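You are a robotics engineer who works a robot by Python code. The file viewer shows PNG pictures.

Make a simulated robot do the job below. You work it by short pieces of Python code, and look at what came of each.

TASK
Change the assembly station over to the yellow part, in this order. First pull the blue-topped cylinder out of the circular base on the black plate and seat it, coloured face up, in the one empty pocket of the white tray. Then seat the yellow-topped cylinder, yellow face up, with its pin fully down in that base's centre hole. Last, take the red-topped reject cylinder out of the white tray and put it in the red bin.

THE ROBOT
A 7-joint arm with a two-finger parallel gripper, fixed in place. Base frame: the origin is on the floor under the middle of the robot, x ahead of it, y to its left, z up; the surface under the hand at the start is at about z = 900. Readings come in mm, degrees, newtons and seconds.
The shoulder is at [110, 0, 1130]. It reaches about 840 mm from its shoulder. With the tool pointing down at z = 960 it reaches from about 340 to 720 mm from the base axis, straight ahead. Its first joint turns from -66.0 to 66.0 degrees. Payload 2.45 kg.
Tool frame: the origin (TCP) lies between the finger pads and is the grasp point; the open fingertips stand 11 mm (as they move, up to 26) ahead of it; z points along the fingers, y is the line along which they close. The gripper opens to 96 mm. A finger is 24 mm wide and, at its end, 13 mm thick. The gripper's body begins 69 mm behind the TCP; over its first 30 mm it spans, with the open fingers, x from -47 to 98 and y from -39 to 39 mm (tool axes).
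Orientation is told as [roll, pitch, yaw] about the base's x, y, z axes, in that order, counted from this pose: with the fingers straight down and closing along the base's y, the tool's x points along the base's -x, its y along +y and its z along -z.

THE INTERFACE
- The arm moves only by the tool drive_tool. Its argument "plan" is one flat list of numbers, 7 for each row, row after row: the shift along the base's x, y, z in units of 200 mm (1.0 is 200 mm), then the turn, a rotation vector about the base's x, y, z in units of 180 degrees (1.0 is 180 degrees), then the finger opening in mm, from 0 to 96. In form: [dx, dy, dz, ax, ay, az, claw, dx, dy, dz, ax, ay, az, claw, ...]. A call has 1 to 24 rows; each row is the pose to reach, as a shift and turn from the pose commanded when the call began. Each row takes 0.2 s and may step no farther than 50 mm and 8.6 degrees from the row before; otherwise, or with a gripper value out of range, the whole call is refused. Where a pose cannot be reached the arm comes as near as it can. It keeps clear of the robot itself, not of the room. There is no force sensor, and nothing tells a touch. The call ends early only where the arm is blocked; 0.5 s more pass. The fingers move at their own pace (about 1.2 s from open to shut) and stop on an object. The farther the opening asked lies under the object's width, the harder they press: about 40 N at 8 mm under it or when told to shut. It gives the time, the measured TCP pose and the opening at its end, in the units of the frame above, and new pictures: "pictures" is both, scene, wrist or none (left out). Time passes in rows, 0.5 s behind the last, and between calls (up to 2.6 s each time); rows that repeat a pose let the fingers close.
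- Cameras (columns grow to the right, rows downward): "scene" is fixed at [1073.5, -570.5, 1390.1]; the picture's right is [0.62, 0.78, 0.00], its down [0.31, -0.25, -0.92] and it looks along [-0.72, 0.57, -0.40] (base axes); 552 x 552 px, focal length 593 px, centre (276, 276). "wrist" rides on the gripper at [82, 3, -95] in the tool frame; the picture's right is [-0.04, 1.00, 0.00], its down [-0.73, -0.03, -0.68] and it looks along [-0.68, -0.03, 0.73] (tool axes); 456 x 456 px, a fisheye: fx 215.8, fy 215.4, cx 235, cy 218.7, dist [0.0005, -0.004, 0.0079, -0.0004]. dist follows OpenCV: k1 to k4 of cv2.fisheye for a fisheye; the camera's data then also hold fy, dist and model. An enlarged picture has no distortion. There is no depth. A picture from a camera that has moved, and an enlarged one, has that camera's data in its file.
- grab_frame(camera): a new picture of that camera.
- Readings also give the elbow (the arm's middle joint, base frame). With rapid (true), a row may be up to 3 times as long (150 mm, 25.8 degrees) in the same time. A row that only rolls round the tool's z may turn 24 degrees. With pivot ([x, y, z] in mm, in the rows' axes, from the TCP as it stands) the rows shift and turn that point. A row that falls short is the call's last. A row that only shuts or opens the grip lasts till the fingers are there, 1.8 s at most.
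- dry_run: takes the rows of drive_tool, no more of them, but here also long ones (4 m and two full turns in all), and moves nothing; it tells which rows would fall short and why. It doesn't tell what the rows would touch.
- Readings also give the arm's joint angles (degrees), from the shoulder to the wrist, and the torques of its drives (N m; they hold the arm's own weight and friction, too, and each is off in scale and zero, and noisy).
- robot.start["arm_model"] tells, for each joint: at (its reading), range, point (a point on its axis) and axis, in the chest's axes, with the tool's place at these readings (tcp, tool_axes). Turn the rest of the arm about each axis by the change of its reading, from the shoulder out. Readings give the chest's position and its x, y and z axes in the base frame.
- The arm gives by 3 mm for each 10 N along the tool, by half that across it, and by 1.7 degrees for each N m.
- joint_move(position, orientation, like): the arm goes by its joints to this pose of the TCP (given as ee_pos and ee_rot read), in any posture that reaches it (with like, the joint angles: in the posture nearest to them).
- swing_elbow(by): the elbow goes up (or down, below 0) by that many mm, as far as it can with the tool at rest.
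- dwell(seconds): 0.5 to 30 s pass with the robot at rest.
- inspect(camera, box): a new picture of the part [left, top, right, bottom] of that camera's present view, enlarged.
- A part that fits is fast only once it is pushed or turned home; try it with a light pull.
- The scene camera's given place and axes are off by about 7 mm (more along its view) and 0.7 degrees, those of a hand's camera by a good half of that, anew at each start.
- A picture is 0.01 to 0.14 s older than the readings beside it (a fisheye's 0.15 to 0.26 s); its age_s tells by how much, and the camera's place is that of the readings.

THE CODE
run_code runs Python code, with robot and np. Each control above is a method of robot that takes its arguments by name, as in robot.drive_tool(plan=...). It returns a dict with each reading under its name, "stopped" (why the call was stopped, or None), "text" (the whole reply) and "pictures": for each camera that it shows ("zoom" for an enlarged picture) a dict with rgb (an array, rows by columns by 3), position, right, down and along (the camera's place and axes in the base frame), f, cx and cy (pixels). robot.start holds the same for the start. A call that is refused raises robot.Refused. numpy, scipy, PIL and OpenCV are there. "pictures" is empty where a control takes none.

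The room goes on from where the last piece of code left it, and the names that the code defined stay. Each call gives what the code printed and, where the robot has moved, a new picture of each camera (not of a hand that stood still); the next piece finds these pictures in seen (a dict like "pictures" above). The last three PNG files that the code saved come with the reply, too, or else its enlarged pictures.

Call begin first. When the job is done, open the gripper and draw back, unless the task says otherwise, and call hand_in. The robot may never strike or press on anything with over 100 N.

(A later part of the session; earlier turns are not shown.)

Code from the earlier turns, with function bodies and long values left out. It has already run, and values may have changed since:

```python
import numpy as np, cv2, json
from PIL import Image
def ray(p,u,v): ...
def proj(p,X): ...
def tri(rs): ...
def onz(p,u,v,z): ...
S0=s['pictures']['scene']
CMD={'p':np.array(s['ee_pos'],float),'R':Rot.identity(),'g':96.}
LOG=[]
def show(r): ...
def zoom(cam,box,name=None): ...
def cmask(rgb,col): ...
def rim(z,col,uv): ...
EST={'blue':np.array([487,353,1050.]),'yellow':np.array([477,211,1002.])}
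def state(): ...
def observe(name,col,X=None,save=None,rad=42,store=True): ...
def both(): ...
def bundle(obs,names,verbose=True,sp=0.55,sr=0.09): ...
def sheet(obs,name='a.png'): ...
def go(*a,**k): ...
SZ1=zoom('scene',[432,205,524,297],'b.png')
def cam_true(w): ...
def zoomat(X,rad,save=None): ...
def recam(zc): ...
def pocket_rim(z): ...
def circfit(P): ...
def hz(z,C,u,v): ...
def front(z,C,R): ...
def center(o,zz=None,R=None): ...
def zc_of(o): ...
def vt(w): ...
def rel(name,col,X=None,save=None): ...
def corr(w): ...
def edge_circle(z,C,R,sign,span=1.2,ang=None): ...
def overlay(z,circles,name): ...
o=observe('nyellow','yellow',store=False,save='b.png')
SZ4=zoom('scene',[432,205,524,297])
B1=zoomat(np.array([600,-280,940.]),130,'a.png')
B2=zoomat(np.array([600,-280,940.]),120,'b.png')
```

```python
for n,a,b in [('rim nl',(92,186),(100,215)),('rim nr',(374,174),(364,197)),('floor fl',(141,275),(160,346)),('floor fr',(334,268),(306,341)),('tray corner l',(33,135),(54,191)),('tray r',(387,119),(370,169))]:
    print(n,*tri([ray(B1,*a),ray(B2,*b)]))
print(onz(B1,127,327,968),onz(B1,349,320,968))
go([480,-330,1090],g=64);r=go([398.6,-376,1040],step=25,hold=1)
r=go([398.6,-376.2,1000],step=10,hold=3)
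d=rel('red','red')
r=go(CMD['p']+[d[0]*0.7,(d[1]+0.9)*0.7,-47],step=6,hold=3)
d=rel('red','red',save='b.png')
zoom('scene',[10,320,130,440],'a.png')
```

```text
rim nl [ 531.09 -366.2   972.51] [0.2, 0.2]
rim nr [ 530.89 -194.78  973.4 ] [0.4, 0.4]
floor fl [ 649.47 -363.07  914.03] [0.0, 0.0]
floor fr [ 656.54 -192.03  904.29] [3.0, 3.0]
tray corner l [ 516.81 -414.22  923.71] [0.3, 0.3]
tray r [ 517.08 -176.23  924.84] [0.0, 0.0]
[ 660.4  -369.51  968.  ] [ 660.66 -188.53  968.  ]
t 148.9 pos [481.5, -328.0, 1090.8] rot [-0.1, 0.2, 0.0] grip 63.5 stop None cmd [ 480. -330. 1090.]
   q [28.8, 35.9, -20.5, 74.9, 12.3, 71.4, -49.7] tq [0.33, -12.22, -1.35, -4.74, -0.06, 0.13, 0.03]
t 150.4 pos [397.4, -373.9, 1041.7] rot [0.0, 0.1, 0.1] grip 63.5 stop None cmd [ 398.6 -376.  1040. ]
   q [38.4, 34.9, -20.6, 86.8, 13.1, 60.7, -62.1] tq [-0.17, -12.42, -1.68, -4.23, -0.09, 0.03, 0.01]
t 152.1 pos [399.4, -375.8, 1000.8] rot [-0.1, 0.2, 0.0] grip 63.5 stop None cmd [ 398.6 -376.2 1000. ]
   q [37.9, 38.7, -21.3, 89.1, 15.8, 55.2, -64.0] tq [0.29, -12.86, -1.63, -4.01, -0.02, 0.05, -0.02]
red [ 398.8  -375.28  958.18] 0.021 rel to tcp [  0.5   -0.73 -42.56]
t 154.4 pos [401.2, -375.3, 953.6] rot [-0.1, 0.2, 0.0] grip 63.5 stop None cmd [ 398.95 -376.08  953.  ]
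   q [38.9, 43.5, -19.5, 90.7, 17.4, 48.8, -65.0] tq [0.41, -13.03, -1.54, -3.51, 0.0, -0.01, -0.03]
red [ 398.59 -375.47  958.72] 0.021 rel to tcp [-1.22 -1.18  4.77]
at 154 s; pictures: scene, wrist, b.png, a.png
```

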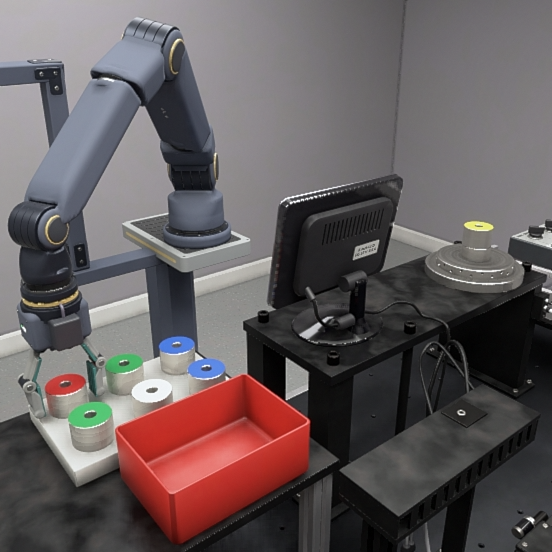

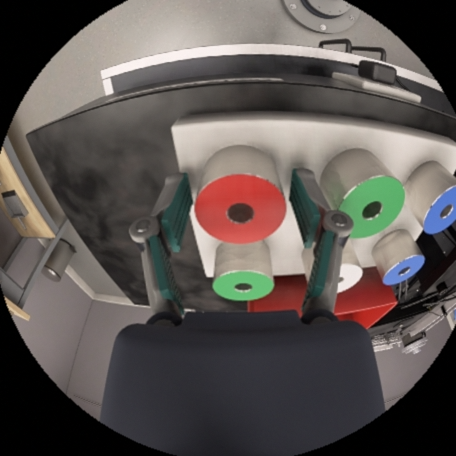

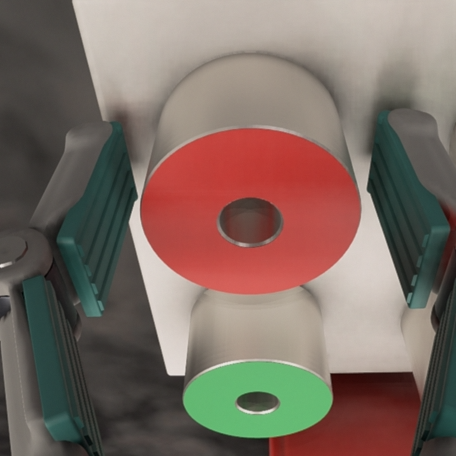

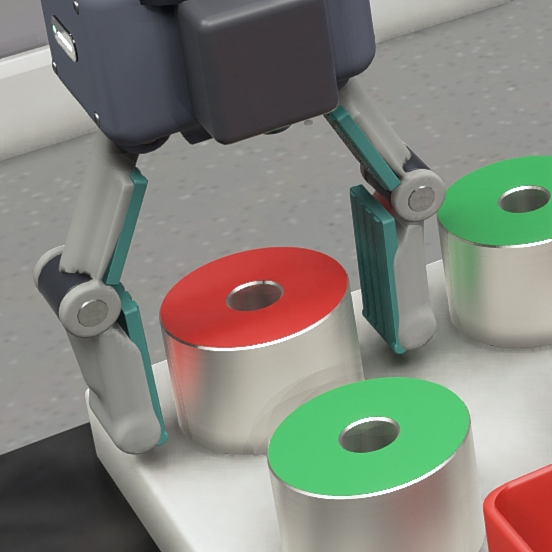

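```python
r=go([398.2,-376.1,952.7],g=54,hold=3)
r=go(g=36,hold=3)
d=rel('red','red')
r=go(CMD['p']+[0,0,25],step=4,hold=1)
r=go([398.6,-376,1060],step=15,hold=2)
d=rel('red','red',X=CMD['p']+[0,0,5])
r=go([594,-280,1060],step=20,hold=1)
r=go([594,-280,1020],step=10,hold=3)
zoom('scene',[100,300,340,540],'a.png')
B3=zoomat(np.array([590,-280,920.]),100,'b.png')
```

```text
t 155.8 pos [399.0, -376.0, 952.9] rot [-0.1, 0.2, 0.0] grip 53.7 stop None cmd [ 398.2 -376.1  952.7]
   q [39.0, 43.4, -19.5, 90.9, 17.4, 48.7, -65.1] tq [0.55, -12.98, -1.41, -3.69, -0.01, 0.02, -0.03]
t 157.6 pos [399.0, -376.0, 953.0] rot [-0.1, 0.2, 0.0] grip 49.8 stop None cmd [ 398.2 -376.1  952.7]
   q [39.0, 43.4, -19.5, 90.9, 17.4, 48.7, -65.1] tq [0.64, -12.84, -1.33, -3.47, 0.06, -0.1, -0.06]
red [ 399.35 -375.35  958.04] 0.027 rel to tcp [ 0.22 -1.05  4.76]
t 159.3 pos [398.9, -375.6, 978.3] rot [-0.1, 0.2, 0.1] grip 50.3 stop None cmd [ 398.2 -376.1  977.7]
   q [38.5, 40.9, -20.2, 89.9, 16.2, 52.1, -64.2] tq [0.12, -12.56, -1.72, -3.98, -0.06, 0.1, -0.03]
t 161.1 pos [400.0, -374.1, 1060.9] rot [-0.1, 0.2, 0.1] grip 49.6 stop None cmd [ 398.6 -376.  1060. ]
   q [37.6, 33.8, -21.8, 84.8, 13.0, 63.9, -61.9] tq [0.6, -12.52, -1.24, -4.67, 0.05, -0.06, -0.06]
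red [ 442.4  -358.28 1069.78] 8.447 rel to tcp [42.82 16.58  8.93]
t 163.8 pos [593.3, -277.9, 1059.4] rot [-0.1, 0.2, 0.0] grip 49.6 stop None cmd [ 594. -280. 1060.]
   q [21.8, 50.3, -17.7, 54.2, 13.6, 77.4, -36.4] tq [0.5, -16.44, -1.32, -4.77, 0.02, -0.04, -0.06]
t 165.3 pos [594.8, -277.9, 1020.7] rot [-0.1, 0.2, 0.1] grip 49.6 stop None cmd [ 594. -280. 1020.]
   q [20.7, 52.6, -19.4, 58.0, 15.8, 71.9, -38.0] tq [0.45, -16.49, -1.7, -5.15, -0.01, 0.09, -0.02]
at 165 s; pictures: scene, wrist, a.png, b.png
```

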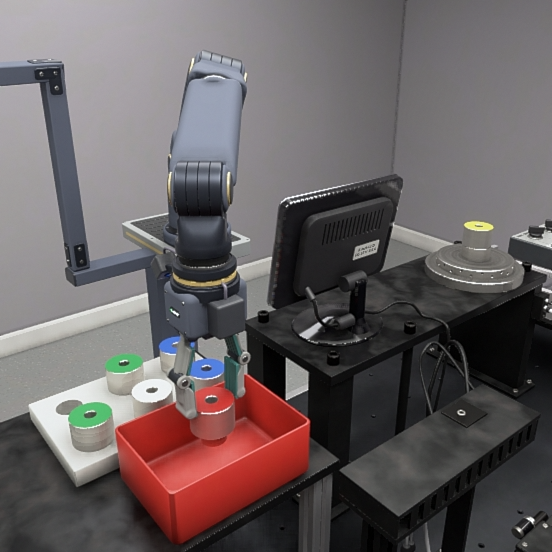

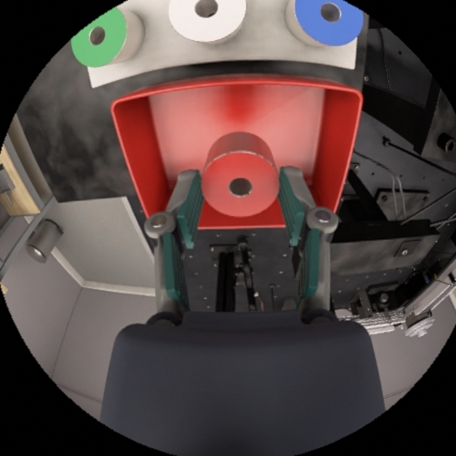

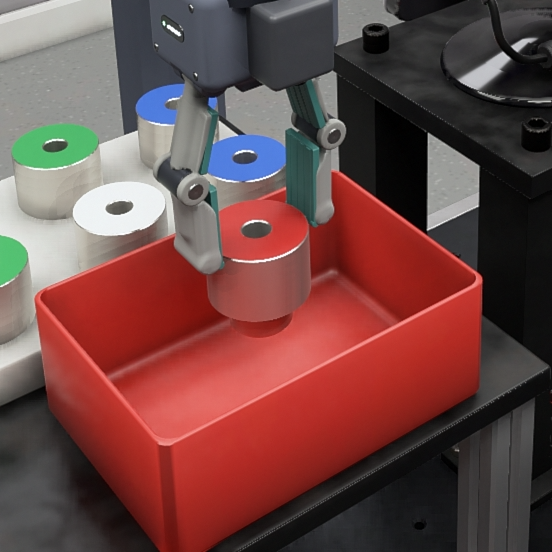

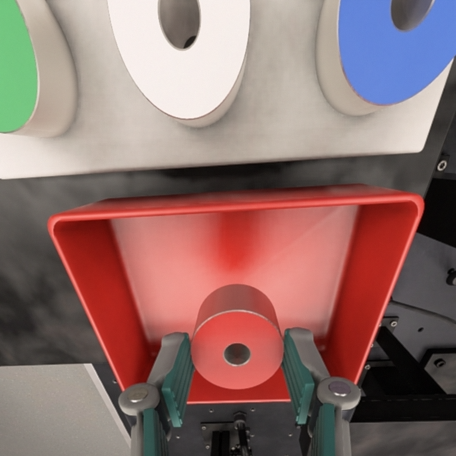

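```python
zs=[1017,1011,1004,997,991,986,982,979,977,976,976]
plan=[]
for z_ in zs: plan+=[0,0,(z_-1020)/200,0,0,0,36]
r=robot.drive_tool(plan=plan,pictures='both');CMD['p'][2]=976;LOG.append((CMD['p'].copy(),r));show(r)
B4=zoomat(np.array([594,-280,955.]),45,'b.png')
zoom('scene',[140,350,290,500],'a.png')
```

```text
t 167.6 pos [593.7, -278.2, 977.4] rot [-0.1, 0.2, 0.1] grip 49.6 stop None cmd [ 594. -280.  976.]
   q [20.8, 55.4, -18.5, 61.1, 16.3, 65.9, -38.5] tq [0.63, -15.93, -1.66, -4.88, -0.03, 0.01, -0.04]
at 168 s; pictures: scene, wrist, b.png, a.png
```

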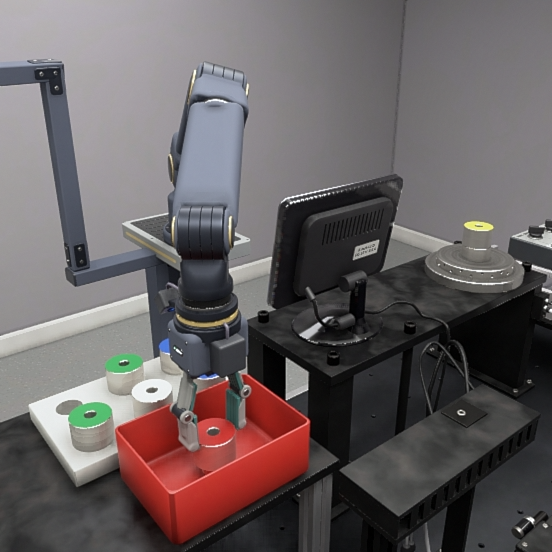

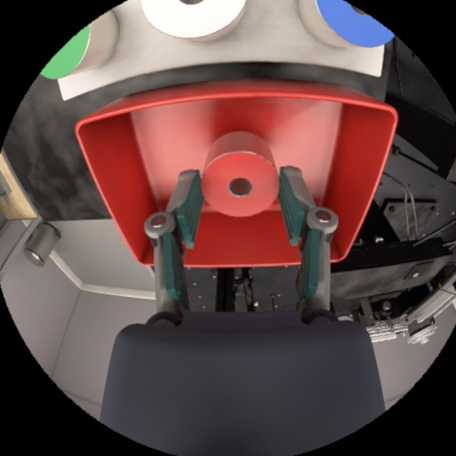

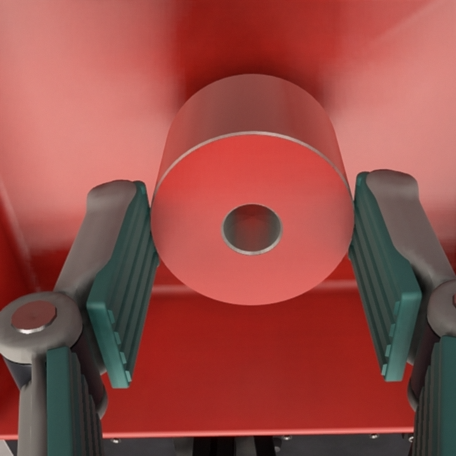

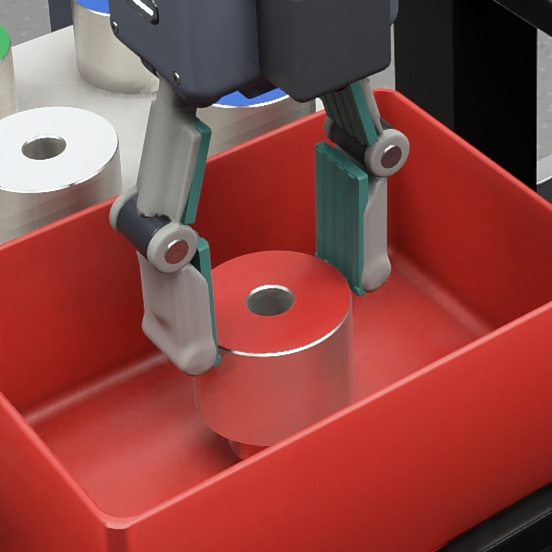

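```python
def ht(z):
    P=[ray(z,*q) for q in [(252,229)]];return P
print(onz(B4,252,229,957.5),onz(B4,152,220,957.5),onz(B4,354,215,957.5))
for z_ in (974,972,970,968,966):
    r=go([594,-280,z_],step=1,hold=2)
    tq=r['joint torques']
    if tq[1]>-13.8 and tq[3]>-4.0: break
B4=zoomat(np.array([594,-280,955.]),45,'b.png')
zoom('scene',[140,350,290,500],'a.png')
```

```text
[ 591.48 -278.85  957.5 ] [ 587.89 -302.59  957.5 ] [ 588.55 -254.71  957.5 ]
t 168.5 pos [595.2, -278.7, 976.8] rot [-0.1, 0.2, 0.1] grip 49.6 stop None cmd [ 594. -280.  974.]
   q [20.9, 55.6, -18.5, 60.8, 16.3, 66.1, -38.4] tq [0.51, -13.34, -1.41, -3.37, -0.02, -0.34, -0.06]
!! deviation [1.2 1.3 2.8] [-0.1  0.2  0.1] time: 168.5
ee_pos: [595.2, -278.7, 976.8]
ee_rot: [-0.1, 0.2, 0.1]
gripper_width: 49.6
joint angles: [20.9, 55.6, -18.5, 60.8, 16.3, 66.1, -38.4]
joint torques: [0.51, -13.34, -1.41, -3.37, -0.02, -0.34, -0.06]
elbow: [368.7, -107.5, 1288.3]
joints allow a turn about the tool's z of: [230.0, -160.0
at 169 s; pictures: scene, wrist, b.png, a.png
```

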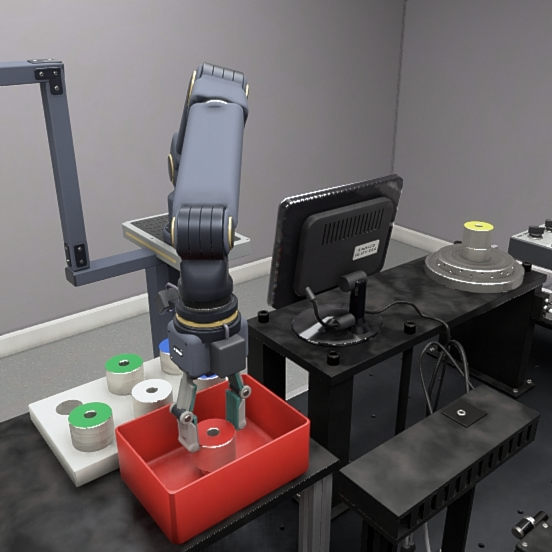

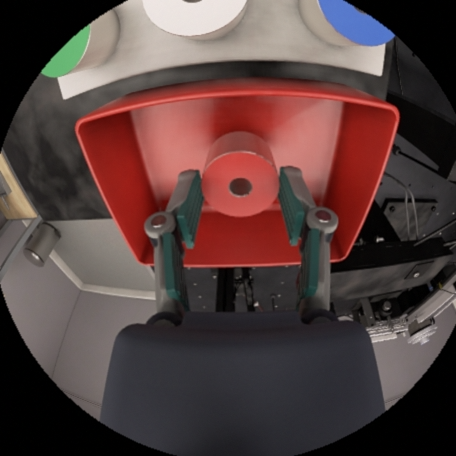

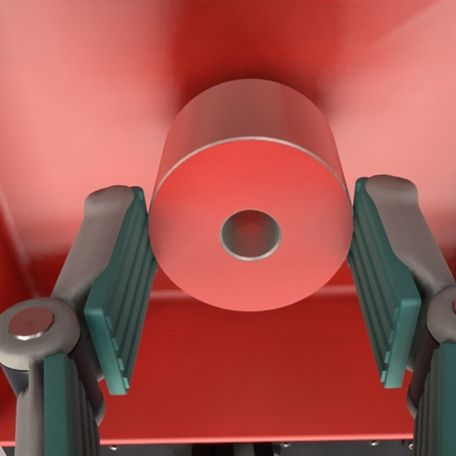

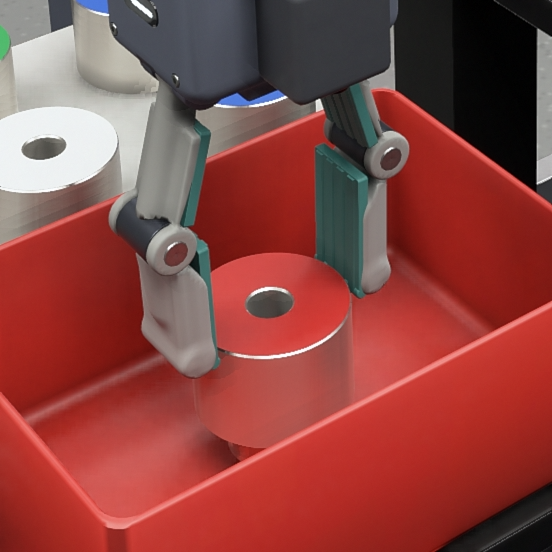

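```python
r=go(g=72,hold=3)
r=go([594,-280,1040],step=10)
r=go([520,-285,1130],step=25,g=96,hold=3)
F1=zoomat(np.array([594,-280,940.]),110,'b.png')
r=go([430,-290,1130],step=25,hold=3)
EST['nblue']=np.array([400,-216,958.])
for k,c in [('nblue','blue'),('green','green'),('tblue','blue'),('green2','green')]:
    o=observe(k,c,store=False);print(k,center(o))
S9=robot.grab_frame(camera='scene')['pictures']['scene']
df=np.abs(S9['rgb'].astype(int)-S0['rgb'].astype(int)).max(2)
Image.fromarray(np.hstack([S0['rgb'],S9['rgb'],np.dstack([np.clip(df*3,0,255).astype(np.uint8)]*3)])).save('a.png')
zoom('scene',[20,300,320,552],'c.png')
```

```text
t 170.1 pos [594.0, -278.7, 976.0] rot [-0.1, 0.2, 0.1] grip 72.0 stop None cmd [ 594. -280.  974.]
   q [20.9, 55.7, -18.4, 60.9, 16.4, 65.8, -38.5] tq [0.43, -15.24, -1.4, -4.3, -0.01, 0.05, -0.03]
t 171.9 pos [593.4, -278.6, 1041.4] rot [-0.1, 0.2, 0.0] grip 72.0 stop None cmd [ 594. -280. 1040.]
   q [21.2, 51.3, -18.9, 56.2, 14.9, 74.6, -37.4] tq [0.59, -14.56, -1.28, -4.66, 0.02, 0.09, -0.03]
t 173.6 pos [520.5, -283.6, 1130.5] rot [-0.1, 0.2, 0.0] grip 96.1 stop None cmd [ 520. -285. 1130.]
   q [22.4, 34.8, -20.7, 68.7, 11.6, 78.5, -42.1] tq [0.39, -12.17, -1.26, -4.99, -0.03, 0.1, -0.02]
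t 175.1 pos [431.6, -289.9, 1127.9] rot [-0.1, 0.2, 0.0] grip 96.1 stop None cmd [ 430. -290. 1130.]
   q [25.0, 22.4, -22.6, 88.6, 8.6, 70.7, -49.0] tq [0.13, -9.65, -1.07, -4.81, -0.05, 0.13, 0.01]
nblue (array([ 400.11, -214.92,  959.02]), np.float64(0.008244332903238671))
green (array([ 398.25, -294.8 ,  958.99]), np.float64(0.0074332781871611076))
tblue (array([ 478.47, -214.9 ,  959.  ]), np.float64(0.01681174999379209))
green2 (array([ 478.45, -375.43,  957.93]), np.float64(0.022236661298283167))
at 175 s; pictures: scene, wrist, b.png, a.png, c.png
```

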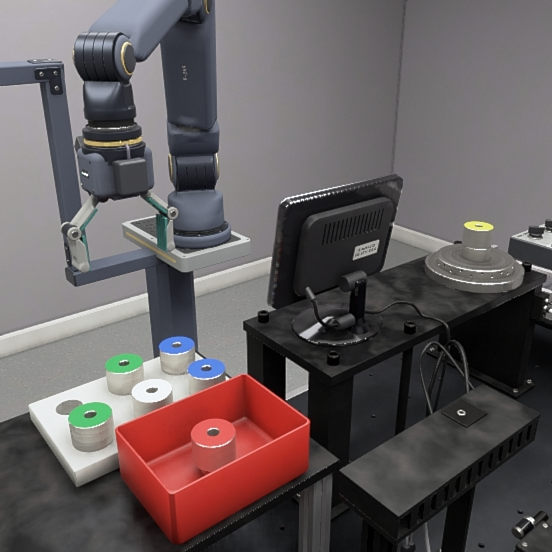

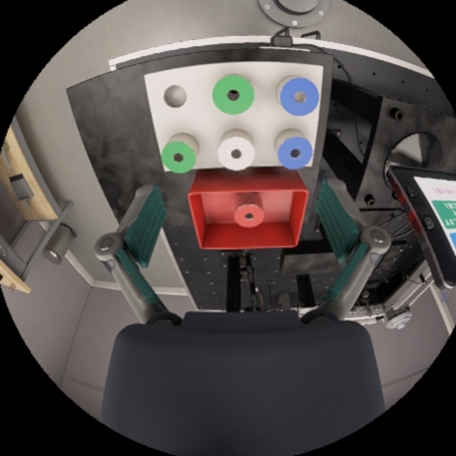

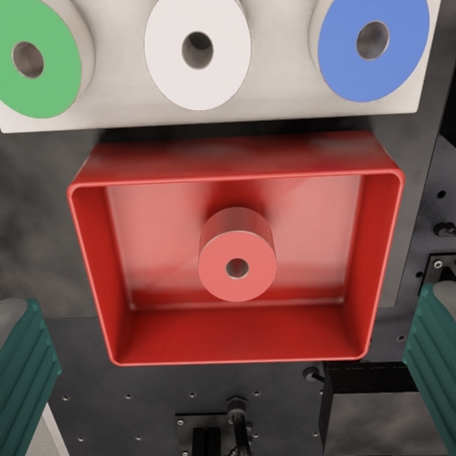

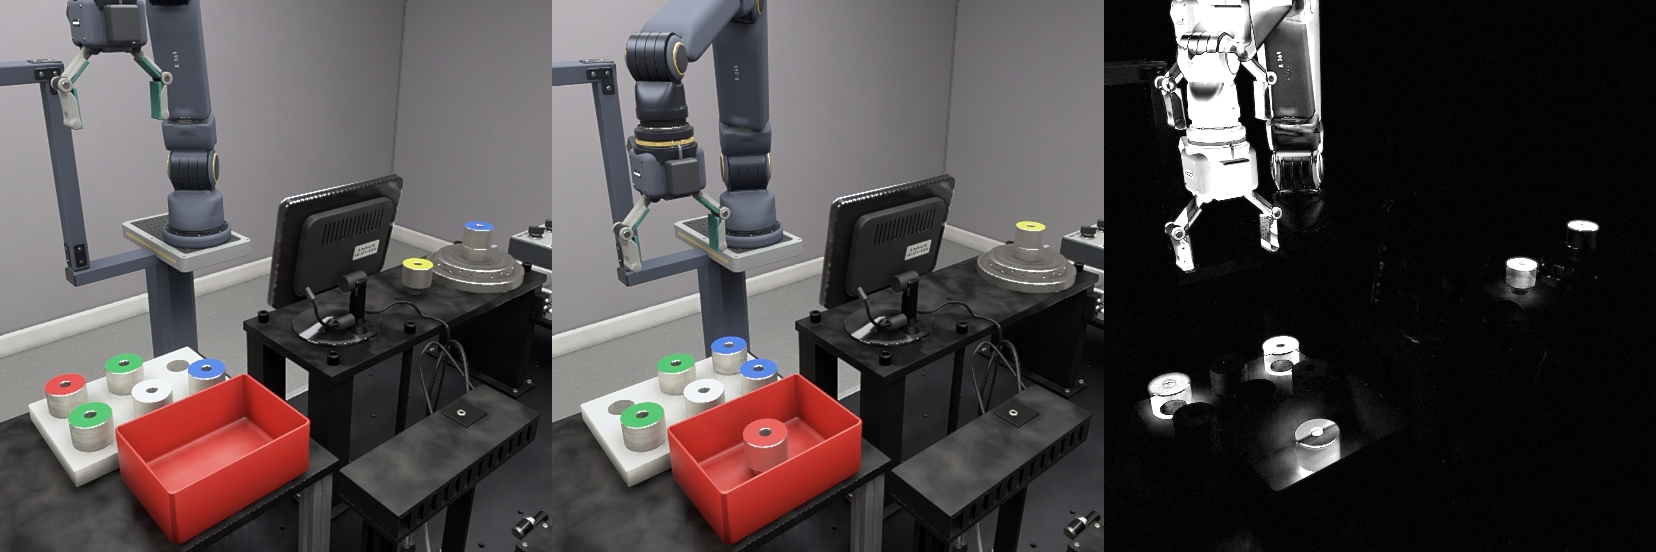

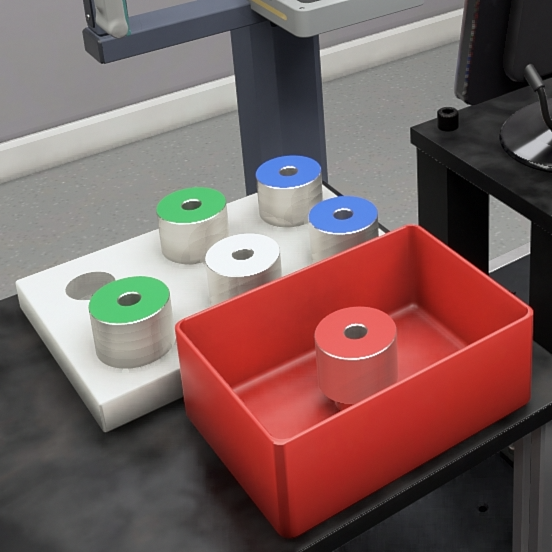

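```python
r=go([395,-262,1270],hold=2)
r=robot.dwell(seconds=2)
zoom('scene',[420,200,540,320],'a.png')
```

```text
t 176.7 pos [395.8, -259.6, 1269.6] rot [-0.1, 0.2, 0.0] grip 96.1 stop None cmd [ 395. -262. 1270.]
   q [23.8, 12.1, -23.3, 75.2, 4.5, 93.6, -46.3] tq [0.87, -8.05, -0.74, -5.0, 0.05, 0.12, -0.08]
at 179 s; pictures: scene, wrist, a.png
```

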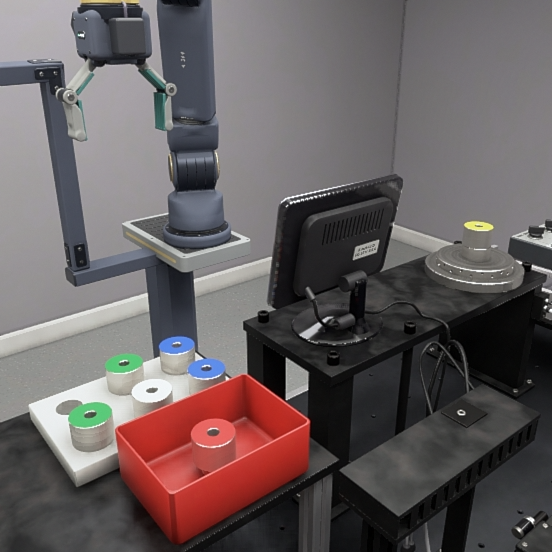

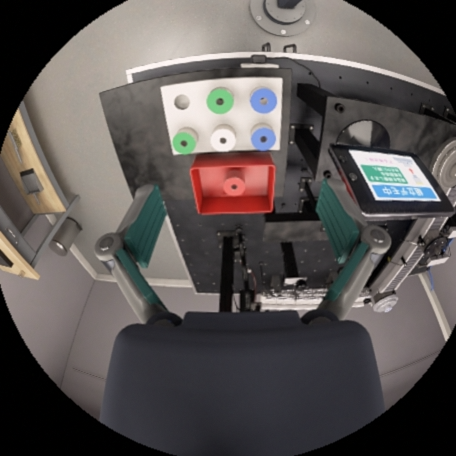

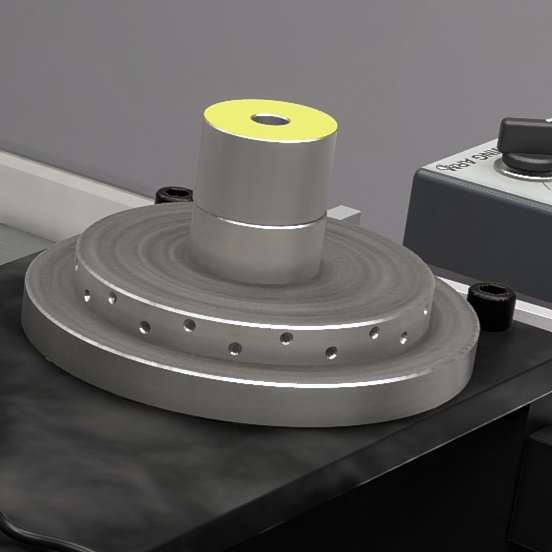

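Request:
hand_in()

```text
Handed in.
```

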